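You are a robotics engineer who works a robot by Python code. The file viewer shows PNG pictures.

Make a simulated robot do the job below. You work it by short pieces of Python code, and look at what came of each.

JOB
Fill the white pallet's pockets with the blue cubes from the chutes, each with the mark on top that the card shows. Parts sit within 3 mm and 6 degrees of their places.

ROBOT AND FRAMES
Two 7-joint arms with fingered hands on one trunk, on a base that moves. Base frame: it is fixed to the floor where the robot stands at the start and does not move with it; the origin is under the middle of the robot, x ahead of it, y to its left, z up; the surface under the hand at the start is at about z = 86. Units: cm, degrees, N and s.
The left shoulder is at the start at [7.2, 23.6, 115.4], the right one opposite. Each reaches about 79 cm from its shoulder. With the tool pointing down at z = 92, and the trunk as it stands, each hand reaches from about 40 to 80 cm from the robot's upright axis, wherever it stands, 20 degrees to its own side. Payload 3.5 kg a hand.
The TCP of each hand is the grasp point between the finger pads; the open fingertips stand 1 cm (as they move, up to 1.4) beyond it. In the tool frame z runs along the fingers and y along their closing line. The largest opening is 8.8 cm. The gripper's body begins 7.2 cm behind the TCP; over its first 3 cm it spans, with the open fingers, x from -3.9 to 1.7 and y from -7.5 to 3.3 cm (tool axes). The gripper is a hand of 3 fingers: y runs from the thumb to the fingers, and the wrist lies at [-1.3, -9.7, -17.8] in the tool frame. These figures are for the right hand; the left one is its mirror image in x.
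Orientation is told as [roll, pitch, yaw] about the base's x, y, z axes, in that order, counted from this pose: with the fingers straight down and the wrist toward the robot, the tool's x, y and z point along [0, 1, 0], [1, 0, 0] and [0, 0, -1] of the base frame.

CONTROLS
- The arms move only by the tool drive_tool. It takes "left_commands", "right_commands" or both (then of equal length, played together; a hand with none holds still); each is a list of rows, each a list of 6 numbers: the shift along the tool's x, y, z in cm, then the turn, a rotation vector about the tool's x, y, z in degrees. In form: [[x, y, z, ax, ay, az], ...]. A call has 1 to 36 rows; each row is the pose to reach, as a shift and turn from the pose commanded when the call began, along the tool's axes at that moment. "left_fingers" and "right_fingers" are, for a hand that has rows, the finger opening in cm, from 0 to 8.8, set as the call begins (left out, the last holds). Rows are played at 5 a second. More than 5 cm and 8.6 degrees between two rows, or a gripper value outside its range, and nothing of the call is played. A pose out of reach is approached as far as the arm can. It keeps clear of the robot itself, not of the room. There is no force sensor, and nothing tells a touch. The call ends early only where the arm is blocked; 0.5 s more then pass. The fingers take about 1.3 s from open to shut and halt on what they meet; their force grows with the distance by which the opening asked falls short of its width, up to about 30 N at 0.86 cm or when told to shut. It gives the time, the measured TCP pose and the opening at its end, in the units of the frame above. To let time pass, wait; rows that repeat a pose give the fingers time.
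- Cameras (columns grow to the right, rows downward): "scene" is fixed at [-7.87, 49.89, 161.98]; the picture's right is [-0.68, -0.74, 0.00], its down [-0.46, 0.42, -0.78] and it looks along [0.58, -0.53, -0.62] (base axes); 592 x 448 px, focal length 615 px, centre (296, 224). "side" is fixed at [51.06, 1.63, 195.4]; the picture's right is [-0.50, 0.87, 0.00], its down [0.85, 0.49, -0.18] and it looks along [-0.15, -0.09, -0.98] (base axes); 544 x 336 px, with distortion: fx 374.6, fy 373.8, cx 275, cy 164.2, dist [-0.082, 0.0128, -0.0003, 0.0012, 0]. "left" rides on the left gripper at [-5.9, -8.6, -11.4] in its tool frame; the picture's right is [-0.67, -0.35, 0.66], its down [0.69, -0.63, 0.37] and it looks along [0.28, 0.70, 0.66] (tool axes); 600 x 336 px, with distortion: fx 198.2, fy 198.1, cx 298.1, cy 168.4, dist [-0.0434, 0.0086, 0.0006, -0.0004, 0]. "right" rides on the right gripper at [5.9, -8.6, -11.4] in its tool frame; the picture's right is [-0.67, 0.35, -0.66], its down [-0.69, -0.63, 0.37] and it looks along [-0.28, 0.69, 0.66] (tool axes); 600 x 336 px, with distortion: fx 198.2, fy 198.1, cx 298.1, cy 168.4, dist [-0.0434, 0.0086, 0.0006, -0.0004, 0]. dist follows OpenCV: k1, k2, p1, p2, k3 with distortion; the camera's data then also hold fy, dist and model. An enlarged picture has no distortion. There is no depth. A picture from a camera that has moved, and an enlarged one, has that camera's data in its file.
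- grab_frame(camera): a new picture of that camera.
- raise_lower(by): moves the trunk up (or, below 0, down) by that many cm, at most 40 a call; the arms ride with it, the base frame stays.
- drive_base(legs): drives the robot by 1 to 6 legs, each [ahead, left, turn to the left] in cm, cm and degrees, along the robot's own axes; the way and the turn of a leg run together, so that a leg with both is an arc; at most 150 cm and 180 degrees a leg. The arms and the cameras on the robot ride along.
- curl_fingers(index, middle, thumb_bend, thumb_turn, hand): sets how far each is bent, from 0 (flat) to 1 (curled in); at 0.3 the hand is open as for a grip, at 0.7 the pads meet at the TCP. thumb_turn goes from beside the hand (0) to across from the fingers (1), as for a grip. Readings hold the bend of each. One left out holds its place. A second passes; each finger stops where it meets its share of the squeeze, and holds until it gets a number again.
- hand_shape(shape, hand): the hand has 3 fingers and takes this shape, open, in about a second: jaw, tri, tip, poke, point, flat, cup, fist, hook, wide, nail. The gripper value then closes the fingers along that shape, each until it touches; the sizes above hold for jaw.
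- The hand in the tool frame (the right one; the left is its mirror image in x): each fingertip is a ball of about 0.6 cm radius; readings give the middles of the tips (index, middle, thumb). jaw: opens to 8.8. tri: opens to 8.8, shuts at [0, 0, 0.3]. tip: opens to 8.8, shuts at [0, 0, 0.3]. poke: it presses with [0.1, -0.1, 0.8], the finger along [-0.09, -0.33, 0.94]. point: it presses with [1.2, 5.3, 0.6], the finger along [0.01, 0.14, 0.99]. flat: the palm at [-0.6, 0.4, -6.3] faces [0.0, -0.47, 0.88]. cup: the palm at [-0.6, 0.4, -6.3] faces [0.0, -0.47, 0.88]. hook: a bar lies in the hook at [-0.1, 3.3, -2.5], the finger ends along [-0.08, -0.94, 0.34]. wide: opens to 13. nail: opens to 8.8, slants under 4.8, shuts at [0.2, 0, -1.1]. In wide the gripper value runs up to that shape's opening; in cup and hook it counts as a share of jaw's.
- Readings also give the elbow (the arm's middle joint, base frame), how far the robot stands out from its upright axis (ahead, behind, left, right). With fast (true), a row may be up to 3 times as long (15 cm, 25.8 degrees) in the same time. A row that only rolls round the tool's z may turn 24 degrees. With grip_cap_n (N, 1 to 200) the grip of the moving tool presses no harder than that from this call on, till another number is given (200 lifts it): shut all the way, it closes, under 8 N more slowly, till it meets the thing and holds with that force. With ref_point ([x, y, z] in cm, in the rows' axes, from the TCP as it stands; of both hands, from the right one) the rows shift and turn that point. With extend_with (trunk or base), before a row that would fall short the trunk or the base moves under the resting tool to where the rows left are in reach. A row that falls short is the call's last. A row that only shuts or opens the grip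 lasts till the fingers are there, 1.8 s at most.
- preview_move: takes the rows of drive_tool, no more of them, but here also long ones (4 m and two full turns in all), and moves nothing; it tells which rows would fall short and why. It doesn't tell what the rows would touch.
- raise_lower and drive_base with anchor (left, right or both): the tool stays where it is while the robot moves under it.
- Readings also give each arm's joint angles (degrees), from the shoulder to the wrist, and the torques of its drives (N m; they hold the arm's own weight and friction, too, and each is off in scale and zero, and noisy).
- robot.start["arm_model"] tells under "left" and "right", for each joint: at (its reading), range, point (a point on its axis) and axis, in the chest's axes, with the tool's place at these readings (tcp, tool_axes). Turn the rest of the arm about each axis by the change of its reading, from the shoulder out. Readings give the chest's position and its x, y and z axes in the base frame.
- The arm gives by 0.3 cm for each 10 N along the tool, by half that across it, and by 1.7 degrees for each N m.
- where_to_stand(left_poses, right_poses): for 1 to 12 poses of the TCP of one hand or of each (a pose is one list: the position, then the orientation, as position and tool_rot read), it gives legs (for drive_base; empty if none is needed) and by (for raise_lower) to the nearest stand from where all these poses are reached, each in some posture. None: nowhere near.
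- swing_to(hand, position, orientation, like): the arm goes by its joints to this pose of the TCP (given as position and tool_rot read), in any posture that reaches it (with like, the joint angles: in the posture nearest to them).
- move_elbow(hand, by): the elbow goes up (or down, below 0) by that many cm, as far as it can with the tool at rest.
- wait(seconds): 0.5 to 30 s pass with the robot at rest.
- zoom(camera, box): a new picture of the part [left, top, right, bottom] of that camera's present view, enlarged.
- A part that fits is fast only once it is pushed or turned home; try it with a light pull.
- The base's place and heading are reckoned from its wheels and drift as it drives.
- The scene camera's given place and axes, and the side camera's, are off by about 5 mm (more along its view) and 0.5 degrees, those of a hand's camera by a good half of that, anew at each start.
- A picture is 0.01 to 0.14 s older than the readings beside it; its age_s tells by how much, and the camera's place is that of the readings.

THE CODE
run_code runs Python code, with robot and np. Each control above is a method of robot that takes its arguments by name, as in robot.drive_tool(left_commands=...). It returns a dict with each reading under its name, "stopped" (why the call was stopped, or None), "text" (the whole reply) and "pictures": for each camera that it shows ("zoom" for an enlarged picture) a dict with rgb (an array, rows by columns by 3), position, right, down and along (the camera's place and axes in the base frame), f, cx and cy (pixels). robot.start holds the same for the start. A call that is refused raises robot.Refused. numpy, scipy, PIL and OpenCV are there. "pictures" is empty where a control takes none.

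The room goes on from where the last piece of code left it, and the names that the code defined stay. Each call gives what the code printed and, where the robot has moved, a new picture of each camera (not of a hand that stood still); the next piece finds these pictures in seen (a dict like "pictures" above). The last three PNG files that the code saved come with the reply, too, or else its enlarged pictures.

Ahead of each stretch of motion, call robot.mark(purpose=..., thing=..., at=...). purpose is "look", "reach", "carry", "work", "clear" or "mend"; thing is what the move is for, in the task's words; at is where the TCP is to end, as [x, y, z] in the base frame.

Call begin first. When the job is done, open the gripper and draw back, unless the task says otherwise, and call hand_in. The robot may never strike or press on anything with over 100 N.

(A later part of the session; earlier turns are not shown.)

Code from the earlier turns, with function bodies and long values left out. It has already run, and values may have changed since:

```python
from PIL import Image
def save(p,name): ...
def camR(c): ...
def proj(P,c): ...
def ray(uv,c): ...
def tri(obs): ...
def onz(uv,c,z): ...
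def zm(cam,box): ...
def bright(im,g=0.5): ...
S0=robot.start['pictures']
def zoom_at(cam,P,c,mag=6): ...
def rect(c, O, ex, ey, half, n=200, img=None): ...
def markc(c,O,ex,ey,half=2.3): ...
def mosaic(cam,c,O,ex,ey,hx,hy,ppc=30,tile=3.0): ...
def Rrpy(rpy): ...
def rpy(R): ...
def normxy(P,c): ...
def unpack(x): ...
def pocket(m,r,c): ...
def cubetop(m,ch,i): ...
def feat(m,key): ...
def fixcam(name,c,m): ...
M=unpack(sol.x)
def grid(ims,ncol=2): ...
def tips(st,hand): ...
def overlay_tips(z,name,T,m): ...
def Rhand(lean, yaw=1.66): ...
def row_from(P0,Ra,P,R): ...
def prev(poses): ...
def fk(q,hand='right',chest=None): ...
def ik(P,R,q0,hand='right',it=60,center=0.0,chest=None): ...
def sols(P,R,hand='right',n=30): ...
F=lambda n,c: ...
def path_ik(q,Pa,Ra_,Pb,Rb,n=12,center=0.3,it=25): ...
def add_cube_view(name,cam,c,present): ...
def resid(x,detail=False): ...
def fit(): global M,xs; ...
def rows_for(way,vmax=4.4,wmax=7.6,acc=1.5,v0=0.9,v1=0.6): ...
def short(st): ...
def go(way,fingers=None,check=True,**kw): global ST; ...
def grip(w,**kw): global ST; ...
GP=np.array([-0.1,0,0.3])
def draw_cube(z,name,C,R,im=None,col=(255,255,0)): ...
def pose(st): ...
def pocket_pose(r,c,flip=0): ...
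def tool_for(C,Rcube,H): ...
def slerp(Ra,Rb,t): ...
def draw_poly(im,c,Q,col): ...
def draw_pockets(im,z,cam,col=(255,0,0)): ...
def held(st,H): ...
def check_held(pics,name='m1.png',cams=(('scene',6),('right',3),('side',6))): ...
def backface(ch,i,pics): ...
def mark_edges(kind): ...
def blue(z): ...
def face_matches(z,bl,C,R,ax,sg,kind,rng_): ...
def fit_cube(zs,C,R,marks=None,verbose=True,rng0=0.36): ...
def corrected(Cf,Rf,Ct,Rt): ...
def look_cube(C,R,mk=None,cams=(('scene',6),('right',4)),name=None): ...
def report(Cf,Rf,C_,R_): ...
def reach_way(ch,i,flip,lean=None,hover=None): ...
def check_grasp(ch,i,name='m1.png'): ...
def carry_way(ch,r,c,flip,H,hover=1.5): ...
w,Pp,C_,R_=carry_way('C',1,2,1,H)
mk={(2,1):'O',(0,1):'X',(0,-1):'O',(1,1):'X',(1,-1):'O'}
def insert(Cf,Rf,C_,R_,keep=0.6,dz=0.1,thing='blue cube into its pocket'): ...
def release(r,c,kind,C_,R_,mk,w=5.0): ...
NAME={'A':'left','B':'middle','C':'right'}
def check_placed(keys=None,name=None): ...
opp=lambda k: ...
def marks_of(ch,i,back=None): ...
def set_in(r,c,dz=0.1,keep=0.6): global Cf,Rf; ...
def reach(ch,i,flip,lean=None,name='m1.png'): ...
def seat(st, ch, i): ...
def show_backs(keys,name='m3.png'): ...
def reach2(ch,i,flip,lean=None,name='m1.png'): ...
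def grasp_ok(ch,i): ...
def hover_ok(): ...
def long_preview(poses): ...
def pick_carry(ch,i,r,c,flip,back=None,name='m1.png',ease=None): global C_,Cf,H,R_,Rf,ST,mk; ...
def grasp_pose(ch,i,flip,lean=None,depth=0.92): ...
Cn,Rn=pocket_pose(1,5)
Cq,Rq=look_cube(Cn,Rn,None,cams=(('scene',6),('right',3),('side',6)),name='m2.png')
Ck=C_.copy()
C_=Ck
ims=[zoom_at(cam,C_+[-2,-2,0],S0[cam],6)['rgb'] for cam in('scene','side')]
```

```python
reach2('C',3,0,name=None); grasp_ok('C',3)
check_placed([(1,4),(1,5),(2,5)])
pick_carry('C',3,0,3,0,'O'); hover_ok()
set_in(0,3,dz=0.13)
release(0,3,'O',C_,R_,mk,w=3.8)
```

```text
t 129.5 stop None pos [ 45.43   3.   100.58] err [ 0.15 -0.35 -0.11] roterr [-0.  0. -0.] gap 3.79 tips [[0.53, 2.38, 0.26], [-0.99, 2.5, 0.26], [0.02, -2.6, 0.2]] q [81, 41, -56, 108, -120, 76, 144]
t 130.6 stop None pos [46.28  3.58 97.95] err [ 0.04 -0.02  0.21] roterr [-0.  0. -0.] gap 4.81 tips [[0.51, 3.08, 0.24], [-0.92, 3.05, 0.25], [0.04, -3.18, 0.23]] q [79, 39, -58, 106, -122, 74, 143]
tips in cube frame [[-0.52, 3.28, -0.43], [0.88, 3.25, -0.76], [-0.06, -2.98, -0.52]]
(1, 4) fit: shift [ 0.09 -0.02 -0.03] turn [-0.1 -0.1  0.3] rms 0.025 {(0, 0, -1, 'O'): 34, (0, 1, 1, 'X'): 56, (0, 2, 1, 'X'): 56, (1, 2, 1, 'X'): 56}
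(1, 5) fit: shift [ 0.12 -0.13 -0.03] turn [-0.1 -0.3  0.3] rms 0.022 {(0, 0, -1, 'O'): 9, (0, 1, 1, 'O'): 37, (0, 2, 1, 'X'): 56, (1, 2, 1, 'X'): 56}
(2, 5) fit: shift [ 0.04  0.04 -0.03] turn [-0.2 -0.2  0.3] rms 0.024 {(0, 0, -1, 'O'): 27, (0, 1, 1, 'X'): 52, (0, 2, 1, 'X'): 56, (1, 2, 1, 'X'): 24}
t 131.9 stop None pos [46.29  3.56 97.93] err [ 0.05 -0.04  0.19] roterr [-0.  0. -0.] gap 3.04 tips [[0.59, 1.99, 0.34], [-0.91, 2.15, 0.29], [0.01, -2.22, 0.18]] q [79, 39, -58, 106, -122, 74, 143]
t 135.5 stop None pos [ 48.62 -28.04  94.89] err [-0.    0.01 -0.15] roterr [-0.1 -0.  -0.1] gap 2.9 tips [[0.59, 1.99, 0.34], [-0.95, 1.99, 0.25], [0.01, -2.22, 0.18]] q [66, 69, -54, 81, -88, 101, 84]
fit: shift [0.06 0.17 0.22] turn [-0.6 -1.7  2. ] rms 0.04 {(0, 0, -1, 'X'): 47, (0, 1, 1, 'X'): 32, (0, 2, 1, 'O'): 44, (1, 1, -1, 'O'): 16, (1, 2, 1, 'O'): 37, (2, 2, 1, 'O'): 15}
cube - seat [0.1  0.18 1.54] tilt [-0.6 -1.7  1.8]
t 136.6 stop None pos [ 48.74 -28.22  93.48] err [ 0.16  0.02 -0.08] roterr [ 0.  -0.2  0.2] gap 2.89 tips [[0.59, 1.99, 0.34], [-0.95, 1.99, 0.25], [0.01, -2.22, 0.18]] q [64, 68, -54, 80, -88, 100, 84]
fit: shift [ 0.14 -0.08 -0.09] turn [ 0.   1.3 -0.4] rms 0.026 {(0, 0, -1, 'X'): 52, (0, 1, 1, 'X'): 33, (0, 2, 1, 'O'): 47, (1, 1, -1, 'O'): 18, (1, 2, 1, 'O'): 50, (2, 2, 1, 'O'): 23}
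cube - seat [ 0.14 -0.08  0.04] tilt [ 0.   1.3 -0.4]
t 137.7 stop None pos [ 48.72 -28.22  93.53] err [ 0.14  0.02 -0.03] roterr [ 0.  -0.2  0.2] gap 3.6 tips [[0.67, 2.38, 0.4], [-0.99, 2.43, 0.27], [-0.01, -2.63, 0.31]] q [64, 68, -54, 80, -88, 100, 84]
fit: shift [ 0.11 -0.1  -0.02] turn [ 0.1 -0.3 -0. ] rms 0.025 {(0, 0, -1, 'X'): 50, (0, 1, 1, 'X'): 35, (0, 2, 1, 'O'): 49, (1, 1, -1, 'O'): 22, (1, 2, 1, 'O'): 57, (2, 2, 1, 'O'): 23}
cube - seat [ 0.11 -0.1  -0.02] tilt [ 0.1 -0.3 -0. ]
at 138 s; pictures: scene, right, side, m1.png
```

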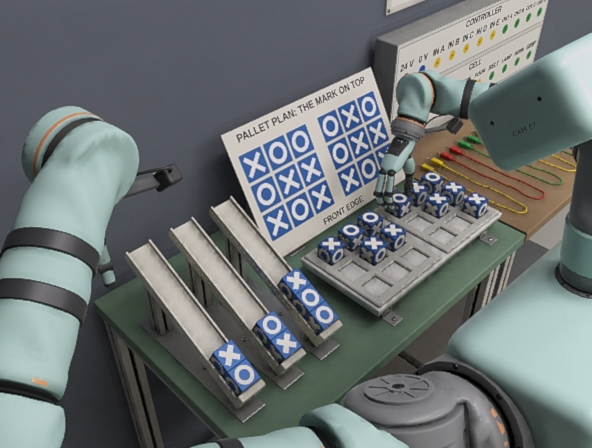

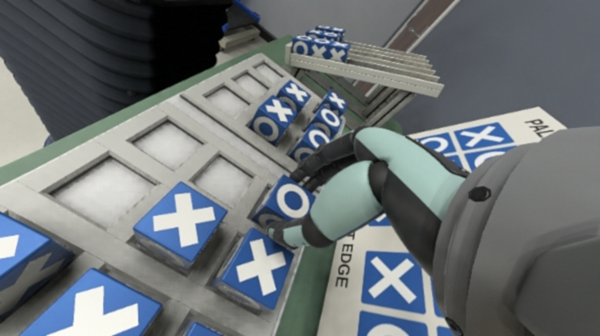

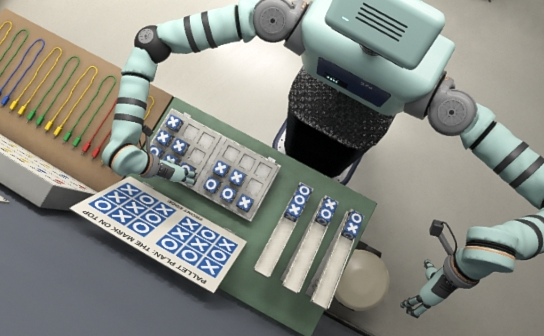

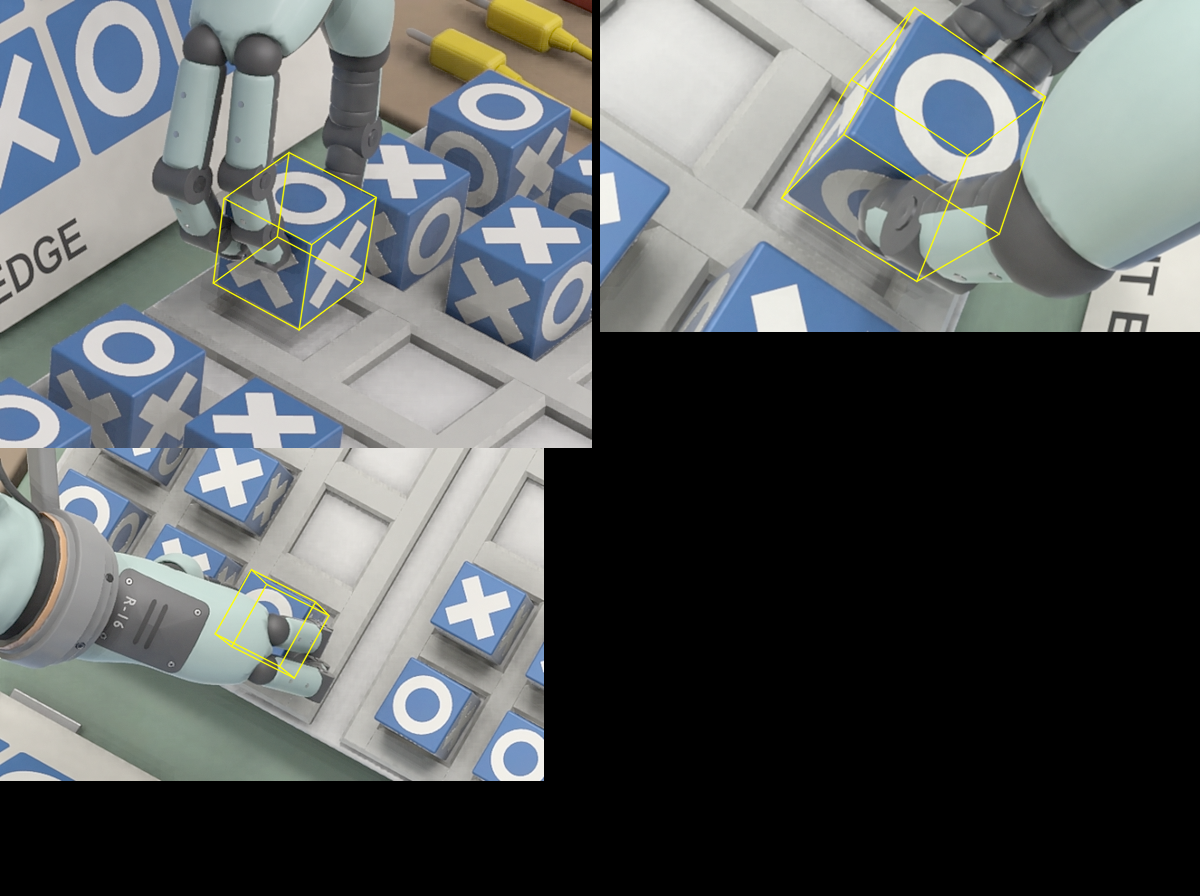

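```python
def reach2(ch,i,flip,lean=None,name=None):
    way,Pg,Rg=reach_way(ch,i,flip,lean,hover=True)
    robot.mark(purpose='reach',thing=f'uppermost blue cube of the {NAME[ch]} chute',at=Pg.round(1).tolist())
    go(way,v1=1.0)
    go([(Pg-[0,0,0.06],Rg)],fingers=5.0,v0=0.6,v1=0.5); check_grasp(ch,i,name)
reach2('C',2,0); grasp_ok('C',2)
pick_carry('C',2,2,2,0); hover_ok()
set_in(2,2,dz=0.12,keep=0.5)
release(2,2,'X',C_,R_,mk,w=5.0)
reach('C',1,0,lean=-10,name=None); grasp_ok('C',1)
check_placed([(0,3),(2,2)])
```

```text
t 141.1 stop None pos [42.16  3.49 99.06] err [-0.07  0.22 -0.14] roterr [-0.   0.  -0.2] gap 3.69 tips [[0.58, 2.49, 0.48], [-0.99, 2.43, 0.27], [-0.01, -2.63, 0.31]] q [80, 41, -58, 115, -125, 75, 152]
t 142.4 stop None pos [43.19  3.16 96.04] err [-0.11 -0.14 -0.06] roterr [-0.   0.  -0.2] gap 4.82 tips [[0.52, 3.11, 0.45], [-1.0, 2.99, 0.28], [-0.04, -3.07, 0.34]] q [76, 41, -60, 113, -126, 72, 150]
tips in cube frame [[-0.79, 2.98, -0.99], [0.73, 2.85, -1.16], [-0.24, -3.21, -1.0]]
t 143.7 stop None pos [43.23  3.17 96.05] err [-0.07 -0.13 -0.05] roterr [-0.   0.  -0.2] gap 3.03 tips [[0.54, 2.01, 0.36], [-0.87, 1.91, 0.23], [-0.06, -2.24, 0.16]] q [76, 41, -60, 113, -126, 72, 150]
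t 146.9 stop None pos [ 37.8  -20.27  94.67] err [-0.01 -0.01 -0.03] roterr [-0.3  0.1 -0.3] gap 3.01 tips [[0.54, 2.01, 0.36], [-1.01, 2.01, 0.32], [-0.06, -2.24, 0.16]] q [54, 76, -46, 116, -87, 83, 113]
fit: shift [ 0.04 -0.21  0.15] turn [-0.3  0.3 -0.4] rms 0.023 {(0, 0, -1, 'O'): 59, (0, 1, 1, 'O'): 27, (0, 2, 1, 'X'): 43, (1, 1, -1, 'X'): 20, (1, 2, 1, 'X'): 44}
cube - seat [ 0.06 -0.22  1.59] tilt [-0.6  0.4 -0.6]
t 147.9 stop None pos [ 37.73 -20.03  93.15] err [-0.03  0.02 -0.05] roterr [-0.3 -0.  -0.1] gap 3.01 tips [[0.54, 2.01, 0.36], [-1.01, 2.01, 0.32], [-0.06, -2.24, 0.16]] q [53, 75, -46, 115, -88, 82, 112]
fit: shift [ 0.03 -0.01 -0.06] turn [ 0.4 -0.3  0.1] rms 0.025 {(0, 0, -1, 'O'): 47, (0, 1, 1, 'O'): 23, (0, 2, 1, 'X'): 41, (1, 1, -1, 'X'): 19, (1, 2, 1, 'X'): 45}
cube - seat [ 0.03 -0.01  0.06] tilt [ 0.4 -0.3  0.1]
t 149.2 stop None pos [ 37.7  -20.02  93.12] err [-0.06  0.03 -0.08] roterr [-0.3 -0.1 -0.1] gap 4.82 tips [[0.51, 3.08, 0.31], [-1.05, 2.96, 0.27], [0.02, -3.07, 0.14]] q [53, 75, -46, 115, -88, 81, 112]
fit: shift [ 0.01  0.02 -0.  ] turn [ 0.2 -0.1  0.4] rms 0.024 {(0, 0, -1, 'O'): 44, (0, 1, 1, 'O'): 24, (0, 2, 1, 'X'): 47, (1, 1, -1, 'X'): 29, (1, 2, 1, 'X'): 49}
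cube - seat [ 0.01  0.02 -0.  ] tilt [ 0.2 -0.1  0.4]
t 152.3 stop None pos [40.17  3.19 94.55] err [-0.1  -0.02 -0.13] roterr [-0.1  0.4  0.3] gap 4.84 tips [[0.48, 3.11, 0.39], [-0.98, 3.1, 0.33], [0.01, -3.2, 0.24]] q [74, 41, -61, 117, -127, 73, 154]
tips in cube frame [[-0.74, 3.09, -0.91], [0.67, 3.08, -1.27], [-0.22, -3.22, -0.91]]
(0, 3) fit: shift [ 0.1  -0.12 -0.04] turn [ 0.  -0.1 -0.8] rms 0.018 {(0, 0, -1, 'X'): 53, (0, 1, 1, 'X'): 45, (0, 2, 1, 'O'): 31, (1, 2, 1, 'O'): 60}
(2, 2) fit: shift [0.01 0.04 0.01] turn [0.3 0.1 0.7] rms 0.016 {(0, 0, -1, 'O'): 44, (0, 1, 1, 'O'): 55, (0, 2, 1, 'X'): 56}
at 152 s; pictures: scene, right, side, m1.png
```

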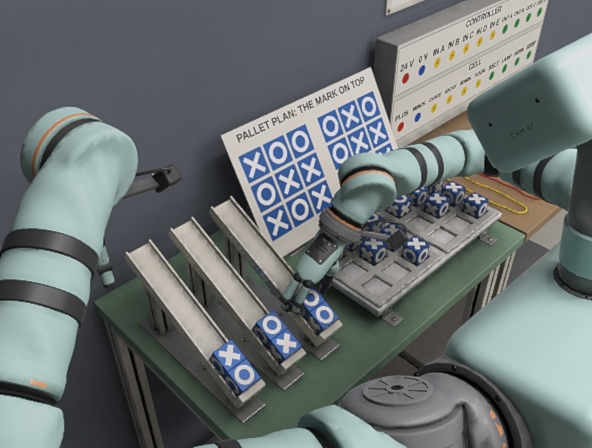

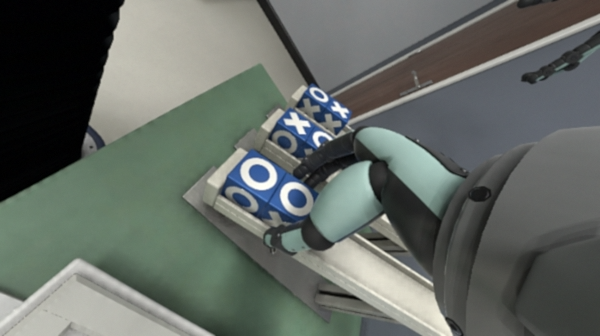

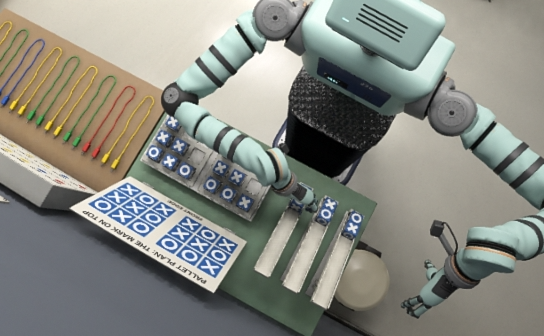

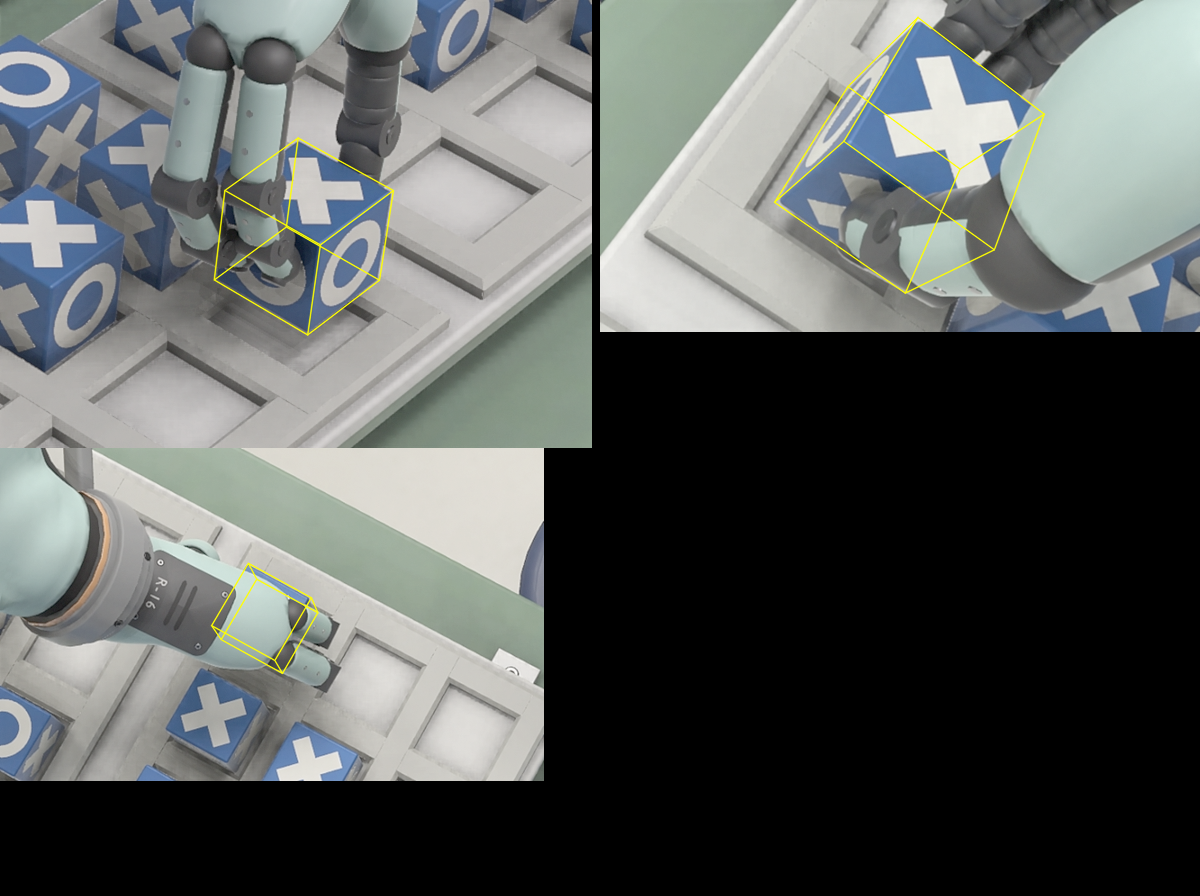

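```python
pick_carry('C',1,1,3,0); hover_ok()
set_in(1,3,dz=0.13,keep=0.5)
release(1,3,'O',C_,R_,mk,w=3.8)
reach2('C',0,0,lean=-8,name='m2.png'); grasp_ok('C',0)
```

```text
t 153.6 stop None pos [40.18  3.18 94.54] err [-0.09 -0.03 -0.14] roterr [-0.1  0.4  0.3] gap 2.98 tips [[0.45, 2.03, 0.36], [-0.96, 2.04, 0.31], [-0.01, -2.14, 0.17]] q [74, 41, -61, 117, -127, 73, 154]
t 157.3 stop None pos [ 43.37 -28.53  94.79] err [ 0.13 -0.12  0.11] roterr [-0.2 -0.1 -0.1] gap 2.88 tips [[0.5, 1.83, 0.25], [-0.95, 1.94, 0.43], [-0.01, -2.14, 0.17]] q [60, 77, -52, 93, -84, 99, 88]
fit: shift [-0.03 -0.06 -0.09] turn [-0.9  1.3  0.3] rms 0.028 {(0, 0, -1, 'O'): 59, (0, 1, 1, 'O'): 26, (0, 2, 1, 'O'): 41, (1, 1, -1, 'X'): 13, (1, 2, 1, 'O'): 37, (2, 2, 1, 'O'): 18}
cube - seat [ 0.14 -0.19  1.49] tilt [-1.1  1.2  0.3]
t 158.4 stop None pos [ 43.19 -28.36  93.35] err [ 0.02 -0.06 -0.01] roterr [-0.2  0.2 -0.1] gap 2.88 tips [[0.5, 1.83, 0.25], [-0.95, 1.94, 0.43], [-0.01, -2.14, 0.17]] q [58, 76, -51, 94, -83, 96, 88]
fit: shift [0.03 0.05 0.04] turn [-0.   0.3 -0.1] rms 0.028 {(0, 0, -1, 'O'): 49, (0, 1, 1, 'O'): 25, (0, 2, 1, 'O'): 42, (1, 1, -1, 'X'): 15, (1, 2, 1, 'O'): 46, (2, 2, 1, 'O'): 14}
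cube - seat [0.03 0.05 0.17] tilt [-0.   0.3 -0.1]
t 159.5 stop None pos [ 43.16 -28.36  93.32] err [-0.01 -0.06 -0.04] roterr [-0.2  0.2 -0.1] gap 3.6 tips [[0.66, 2.39, 0.33], [-1.0, 2.49, 0.4], [0.04, -2.63, 0.28]] q [58, 76, -51, 94, -83, 96, 88]
fit: shift [-0.02  0.03  0.06] turn [-0.3  0.1  0.5] rms 0.03 {(0, 0, -1, 'O'): 47, (0, 1, 1, 'O'): 21, (0, 2, 1, 'O'): 46, (1, 1, -1, 'X'): 19, (1, 2, 1, 'O'): 47, (2, 2, 1, 'O'): 12}
cube - seat [-0.02  0.03  0.06] tilt [-0.3  0.1  0.5]
t 162.9 stop None pos [36.34  3.11 96.19] err [ 0.06  0.01 -0.1 ] roterr [-0.1 -0.2  0.1] gap 3.77 tips [[0.66, 2.39, 0.33], [-1.02, 2.51, 0.24], [0.04, -2.63, 0.28]] q [76, 42, -60, 124, -128, 75, 161]
t 164.2 stop None pos [36.96  3.18 93.07] err [-0.26  0.05 -0.06] roterr [-0.1 -0.2  0.2] gap 4.96 tips [[0.52, 3.1, 0.45], [-0.97, 3.07, 0.43], [-0.04, -3.16, 0.23]] q [73, 41, -64, 122, -130, 72, 160]
tips in cube frame [[-0.94, 3.16, -0.87], [0.49, 3.13, -1.3], [-0.31, -3.1, -0.83]]
at 164 s; pictures: scene, right, side, m1.png, m2.png
```

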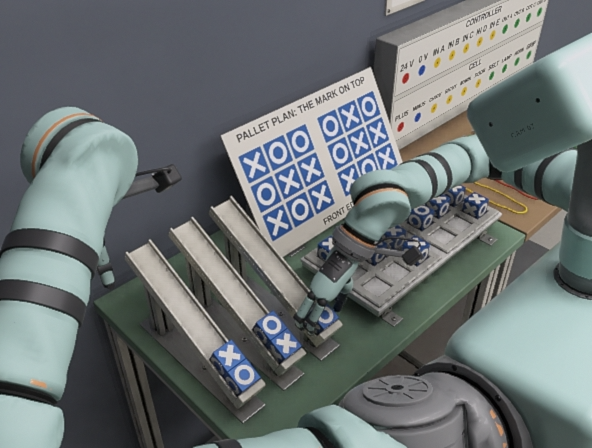

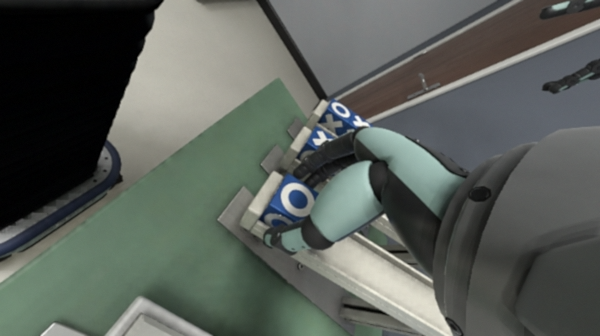

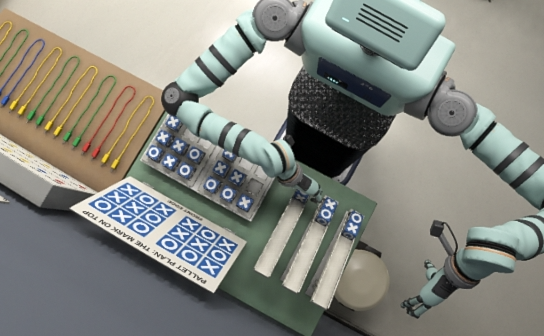

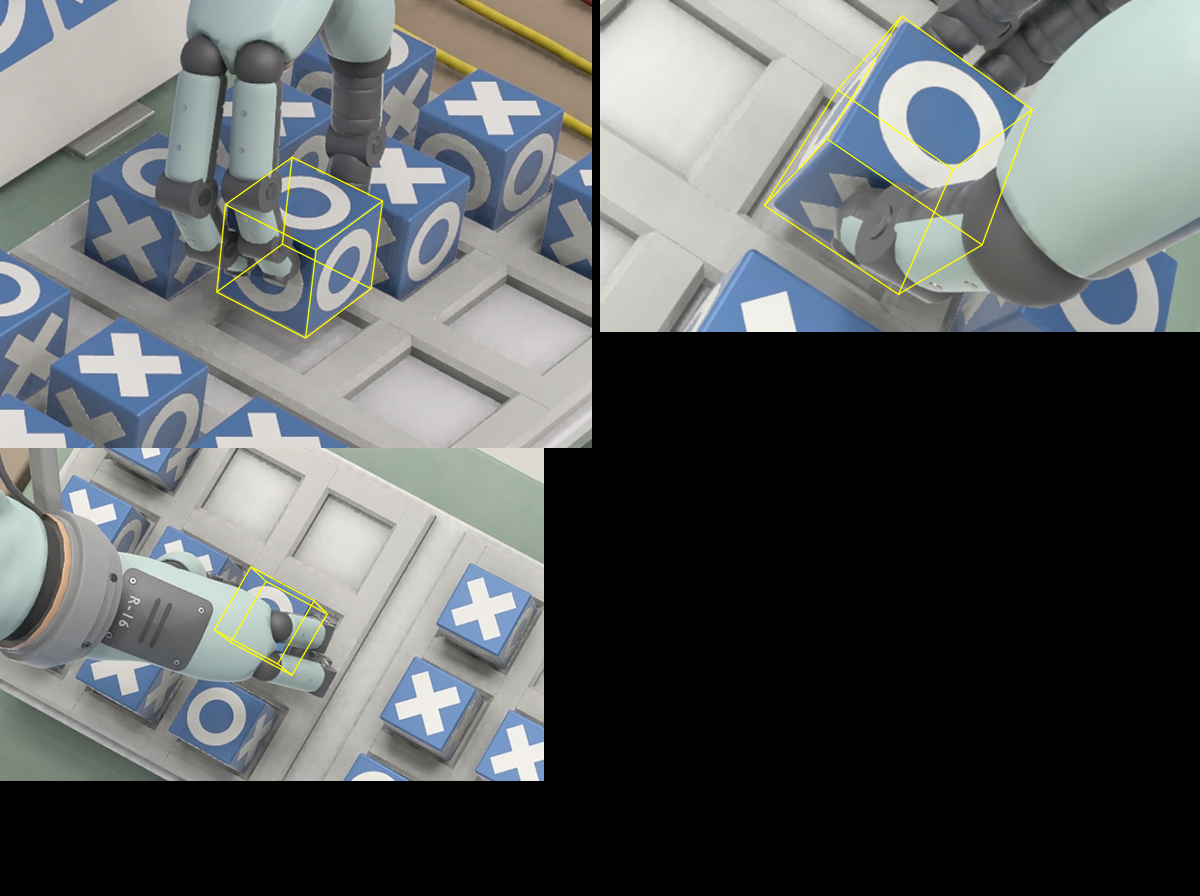

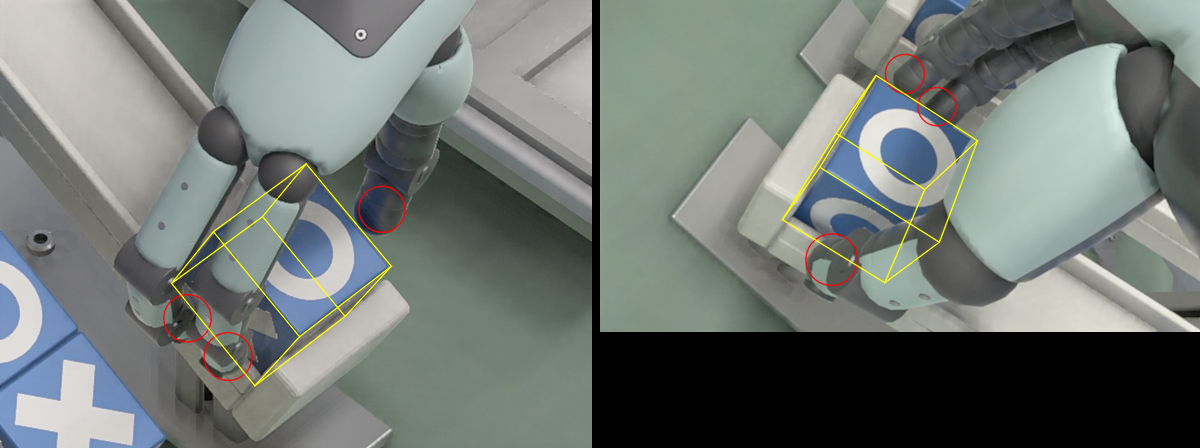

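```python
pick_carry('C',0,2,4,0); hover_ok()
set_in(2,4,dz=0.13,keep=0.5)
release(2,4,'O',C_,R_,mk,w=3.8)
reach2('B',1,0,lean=-7); grasp_ok('B',1)
```

```text
t 165.5 stop None pos [36.96  3.16 93.02] err [-0.26  0.03 -0.11] roterr [-0.1 -0.2  0.1] gap 2.76 tips [[0.6, 1.94, 0.28], [-0.91, 1.94, 0.48], [0.0, -2.35, 0.25]] q [73, 41, -64, 122, -130, 71, 160]
t 169.4 stop None pos [ 38.01 -33.6   94.7 ] err [-0.02  0.09 -0.03] roterr [-0.1 -0.1  0.2] gap 2.6 tips [[0.51, 1.83, 0.36], [-0.92, 1.82, 0.44], [0.06, -2.32, 0.34]] q [50, 88, -48, 100, -79, 98, 82]
fit: shift [-0.07 -0.21  0.13] turn [-0.3 -0.1 -1.2] rms 0.018 {(0, 0, -1, 'O'): 39, (0, 1, 1, 'X'): 23, (0, 2, 1, 'O'): 38, (1, 1, -1, 'O'): 13, (1, 2, 1, 'O'): 46, (2, 2, 1, 'O'): 13}
cube - seat [-0.04 -0.12  1.57] tilt [-0.4 -0.3 -1. ]
t 170.4 stop None pos [ 38.18 -33.76  93.23] err [ 0.09 -0.23 -0.03] roterr [-0.   0.2 -0.3] gap 2.6 tips [[0.51, 1.83, 0.36], [-0.92, 1.82, 0.44], [0.06, -2.32, 0.34]] q [49, 86, -48, 98, -80, 98, 81]
fit: shift [ 0.1  -0.08 -0.13] turn [-0.1  0.1  0.2] rms 0.016 {(0, 0, -1, 'O'): 37, (0, 1, 1, 'X'): 23, (0, 2, 1, 'O'): 37, (1, 1, -1, 'O'): 14, (1, 2, 1, 'O'): 46, (2, 2, 1, 'O'): 14}
cube - seat [ 0.1  -0.08  0.  ] tilt [-0.1  0.1  0.2]
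t 172.3 stop None pos [ 38.18 -33.78  93.21] err [ 0.09 -0.25 -0.05] roterr [-0.2  0.2 -0.4] gap 3.9 tips [[0.48, 2.48, 0.46], [-0.89, 2.48, 0.29], [0.03, -2.68, 0.1]] q [49, 86, -48, 98, -80, 98, 81]
fit: shift [ 0.11 -0.08 -0.01] turn [ 0.  -0.4  0.5] rms 0.026 {(0, 0, -1, 'O'): 29, (0, 1, 1, 'X'): 22, (0, 2, 1, 'O'): 44, (1, 1, -1, 'O'): 17, (1, 2, 1, 'O'): 49, (2, 2, 1, 'O'): 13}
cube - seat [ 0.11 -0.08 -0.01] tilt [ 0.  -0.4  0.5]
t 176.2 stop None pos [39.2  11.39 97.65] err [ 0.06  0.2  -0.15] roterr [-0.   0.1 -0.2] gap 3.82 tips [[0.48, 2.48, 0.46], [-0.89, 2.48, 0.29], [-0.01, -2.61, 0.25]] q [85, 28, -63, 107, -125, 74, 161]
t 177.5 stop None pos [40.02 11.32 94.59] err [-0.04  0.11 -0.04] roterr [-0.   0.1 -0.2] gap 5.04 tips [[0.48, 3.01, 0.42], [-1.06, 3.11, 0.29], [0.01, -3.18, 0.28]] q [82, 27, -65, 104, -127, 71, 159]
tips in cube frame [[-0.65, 3.12, -0.92], [0.84, 3.21, -1.3], [-0.18, -3.07, -0.93]]
at 177 s; pictures: scene, right, side, m1.png
```

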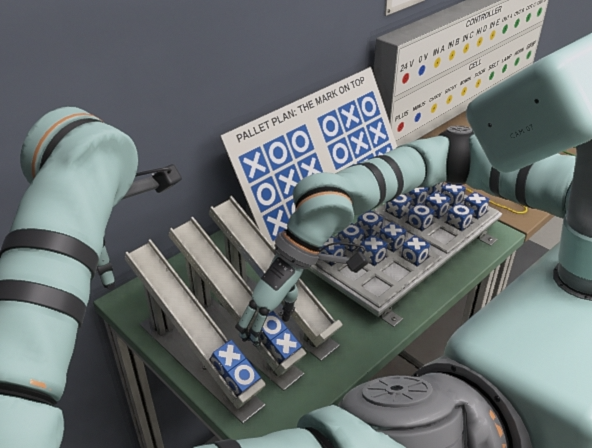

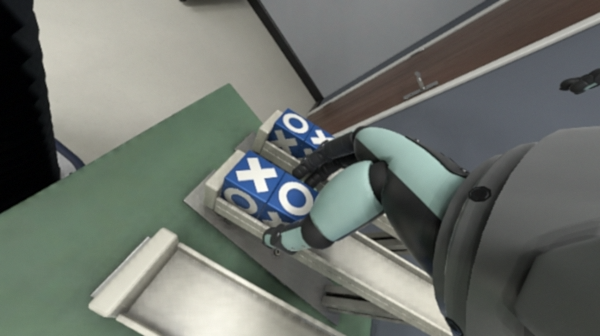

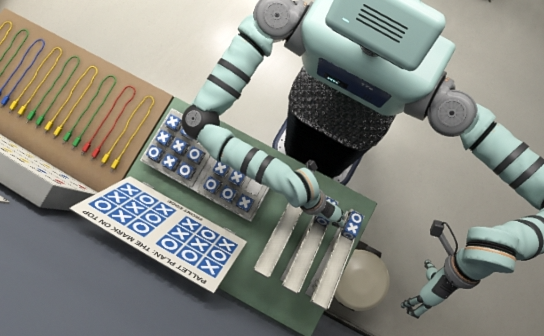

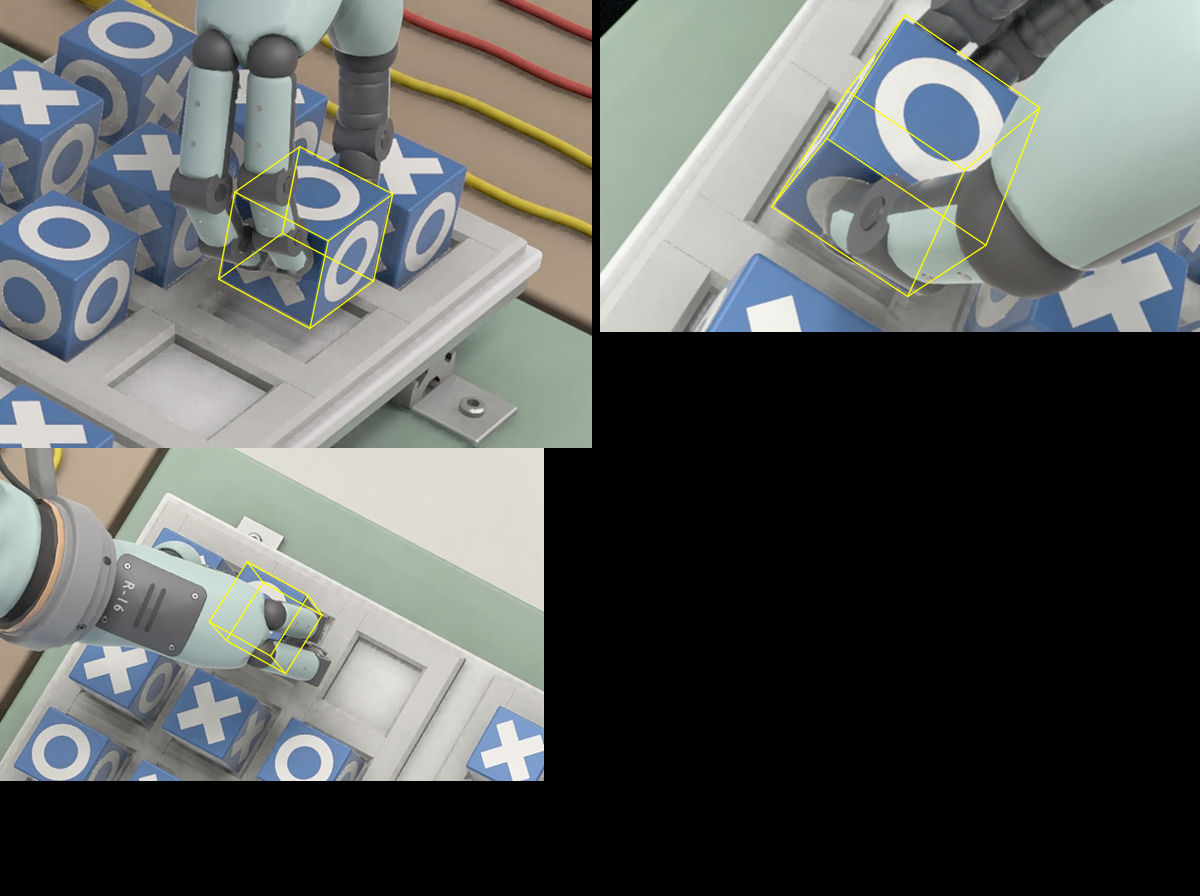

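```python
pick_carry('B',1,2,1,0); hover_ok()
set_in(2,1,dz=0.15,keep=0.5)
release(2,1,'O',C_,R_,mk,w=3.8)
reach2('B',0,0,lean=-4); grasp_ok('B',0)
```

```text
t 179.1 stop None pos [39.99 11.27 94.61] err [-0.07  0.06 -0.02] roterr [-0.   0.1 -0.2] gap 2.98 tips [[0.47, 1.91, 0.37], [-0.81, 1.91, 0.32], [0.0, -2.25, 0.16]] q [82, 27, -65, 105, -127, 71, 159]
t 182.6 stop None pos [ 37.89 -14.92  94.87] err [ 0.17 -0.04  0.14] roterr [-0.1 -0.1  0. ] gap 2.91 tips [[0.47, 1.91, 0.37], [-0.95, 1.93, 0.3], [0.0, -2.25, 0.16]] q [62, 67, -51, 113, -88, 85, 122]
fit: shift [-0.02 -0.1   0.13] turn [-1.  -1.7 -0.3] rms 0.017 {(0, 0, -1, 'X'): 40, (0, 1, 1, 'O'): 24, (0, 2, 1, 'O'): 51, (1, 1, -1, 'X'): 18, (1, 2, 1, 'O'): 49, (2, 2, 1, 'O'): 21}
cube - seat [ 0.19 -0.15  1.74] tilt [-1.1 -1.8 -0.2]
t 183.5 stop None pos [ 37.6  -14.63  93.27] err [-0.06  0.14  0.07] roterr [-0.   0.2 -0.2] gap 2.91 tips [[0.47, 1.91, 0.37], [-0.86, 1.91, 0.32], [0.0, -2.25, 0.16]] q [60, 65, -52, 111, -88, 84, 120]
fit: shift [ 0.05  0.11 -0.13] turn [-0.1  0.1 -0.2] rms 0.018 {(0, 0, -1, 'X'): 39, (0, 1, 1, 'O'): 18, (0, 2, 1, 'O'): 51, (1, 1, -1, 'X'): 18, (1, 2, 1, 'O'): 49, (2, 2, 1, 'O'): 25}
cube - seat [0.05 0.11 0.02] tilt [-0.1  0.1 -0.2]
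t 184.6 stop None pos [ 37.62 -14.62  93.29] err [-0.04  0.15  0.09] roterr [-0.   0.2 -0.2] gap 3.68 tips [[0.54, 2.4, 0.33], [-1.01, 2.35, 0.32], [0.05, -2.75, 0.24]] q [60, 65, -52, 111, -88, 84, 120]
fit: shift [0.08 0.12 0.01] turn [-0.1  0.2  0.1] rms 0.018 {(0, 0, -1, 'X'): 38, (0, 1, 1, 'O'): 16, (0, 2, 1, 'O'): 54, (1, 1, -1, 'X'): 21, (1, 2, 1, 'O'): 51, (2, 2, 1, 'O'): 25}
cube - seat [0.08 0.12 0.01] tilt [-0.1  0.2  0.1]
t 187.8 stop None pos [36.22 11.11 96.31] err [ 0.04  0.01 -0.04] roterr [-0.   0.1 -0.1] gap 3.73 tips [[0.49, 2.49, 0.5], [-1.01, 2.35, 0.32], [0.03, -2.61, 0.25]] q [83, 28, -64, 111, -126, 74, 164]
t 189.1 stop None pos [37.02 11.   93.13] err [-0.   -0.13 -0.01] roterr [-0.   0.1 -0.1] gap 4.8 tips [[0.49, 3.01, 0.43], [-1.02, 3.01, 0.32], [0.0, -3.09, 0.31]] q [80, 27, -66, 109, -128, 71, 163]
tips in cube frame [[-0.63, 2.88, -0.88], [0.81, 2.88, -1.35], [-0.14, -3.22, -0.95]]
at 189 s; pictures: scene, right, side, m1.png
```

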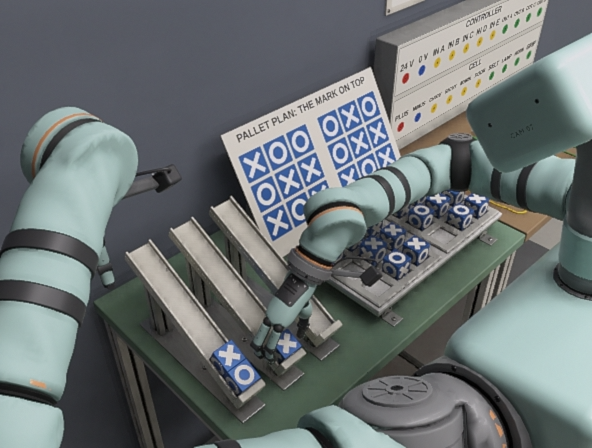

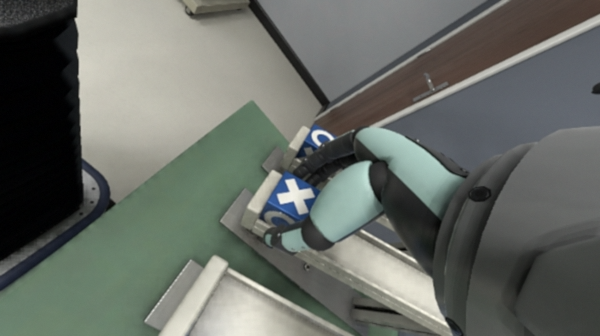

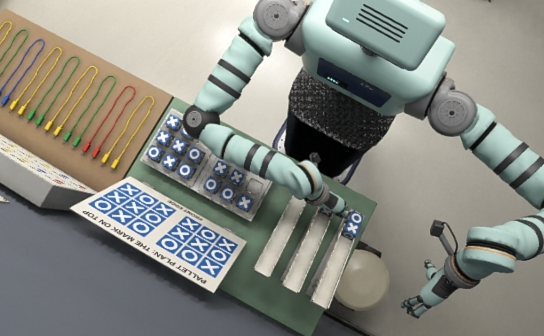

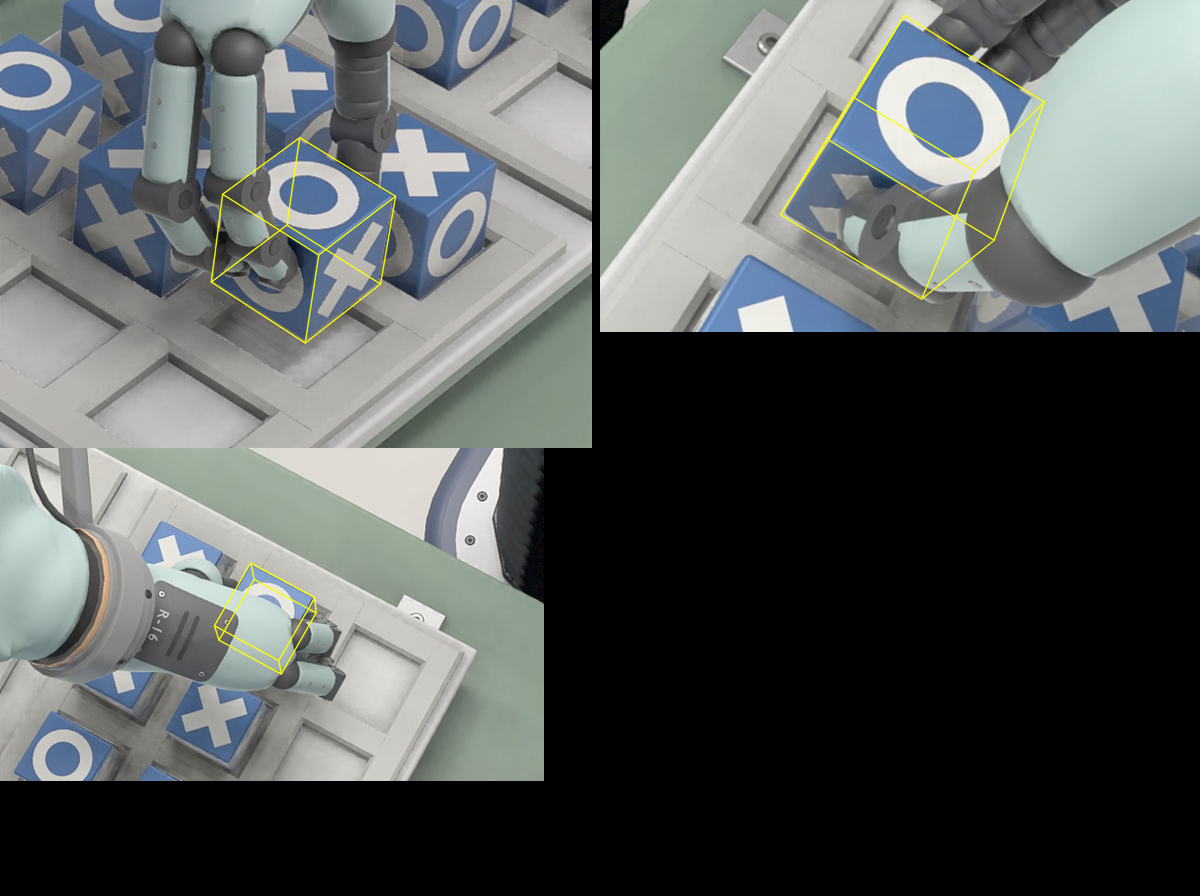

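```python
pick_carry('B',0,2,3,0); hover_ok()
set_in(2,3,dz=0.15,keep=0.5)
release(2,3,'X',C_,R_,mk,w=3.8)
reach2('A',1,0,lean=-3); grasp_ok('A',1)
```

```text
t 190.5 stop None pos [37.03 11.   93.12] err [ 0.01 -0.13 -0.02] roterr [-0.1 -0.  -0. ] gap 2.93 tips [[0.43, 1.98, 0.36], [-0.86, 2.14, 0.3], [-0.04, -2.26, 0.15]] q [80, 27, -66, 109, -128, 71, 163]
t 194.5 stop None pos [ 38.19 -28.5   94.81] err [0.   0.15 0.12] roterr [ 0.1 -0.   0.1] gap 2.89 tips [[0.43, 1.98, 0.36], [-0.86, 2.02, 0.36], [-0.04, -2.26, 0.15]] q [55, 82, -50, 102, -80, 98, 93]
fit: shift [ 0.03 -0.11  0.17] turn [-0.5  0.1  0.6] rms 0.026 {(0, 0, -1, 'O'): 46, (0, 1, 1, 'X'): 25, (0, 2, 1, 'X'): 46, (1, 1, -1, 'O'): 15, (1, 2, 1, 'X'): 51, (2, 2, 1, 'X'): 26}
cube - seat [0.07 0.04 1.75] tilt [-0.4  0.1  0.7]
t 195.6 stop None pos [ 38.04 -28.56  93.08] err [-0.09  0.06 -0.05] roterr [ 0.1 -0.1  0.1] gap 2.89 tips [[0.43, 1.98, 0.36], [-0.86, 2.02, 0.36], [-0.04, -2.26, 0.15]] q [52, 82, -50, 102, -80, 95, 93]
fit: shift [ 0.04 -0.15 -0.14] turn [-0.6 -1.6  1.9] rms 0.034 {(0, 0, -1, 'O'): 30, (0, 1, 1, 'X'): 28, (0, 2, 1, 'X'): 46, (1, 1, -1, 'O'): 16, (1, 2, 1, 'X'): 27, (2, 2, 1, 'X'): 25}
cube - seat [ 0.04 -0.15  0.01] tilt [-0.6 -1.6  1.9]
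t 196.8 stop None pos [ 38.05 -28.56  93.18] err [-0.08  0.06  0.05] roterr [ 0.  -0.1  0.2] gap 3.59 tips [[0.5, 2.32, 0.36], [-0.89, 2.52, 0.33], [-0.06, -2.51, 0.35]] q [52, 82, -50, 102, -80, 95, 93]
fit: shift [-0.07 -0.08  0.04] turn [ 0.  -0.1 -0.6] rms 0.031 {(0, 0, -1, 'O'): 39, (0, 1, 1, 'X'): 24, (0, 2, 1, 'X'): 49, (1, 1, -1, 'O'): 16, (1, 2, 1, 'X'): 51, (2, 2, 1, 'X'): 21}
cube - seat [-0.07 -0.08  0.04] tilt [ 0.  -0.1 -0.6]
t 200.8 stop None pos [39.08 19.21 97.94] err [0.13 0.03 0.04] roterr [-0.2  0.1  0.1] gap 3.86 tips [[0.5, 2.49, 0.3], [-0.89, 2.52, 0.33], [-0.05, -2.55, 0.34]] q [91, 14, -64, 89, -121, 73, 159]
t 202.0 stop None pos [39.67 19.29 94.69] err [-0.1   0.09  0.01] roterr [-0.2  0.1  0.1] gap 4.94 tips [[0.45, 3.08, 0.26], [-0.9, 3.11, 0.31], [-0.07, -3.18, 0.21]] q [88, 13, -66, 88, -122, 70, 158]
tips in cube frame [[-0.67, 3.17, -0.61], [0.55, 3.2, -1.18], [-0.15, -3.09, -0.75]]
at 202 s; pictures: scene, right, side, m1.png
```

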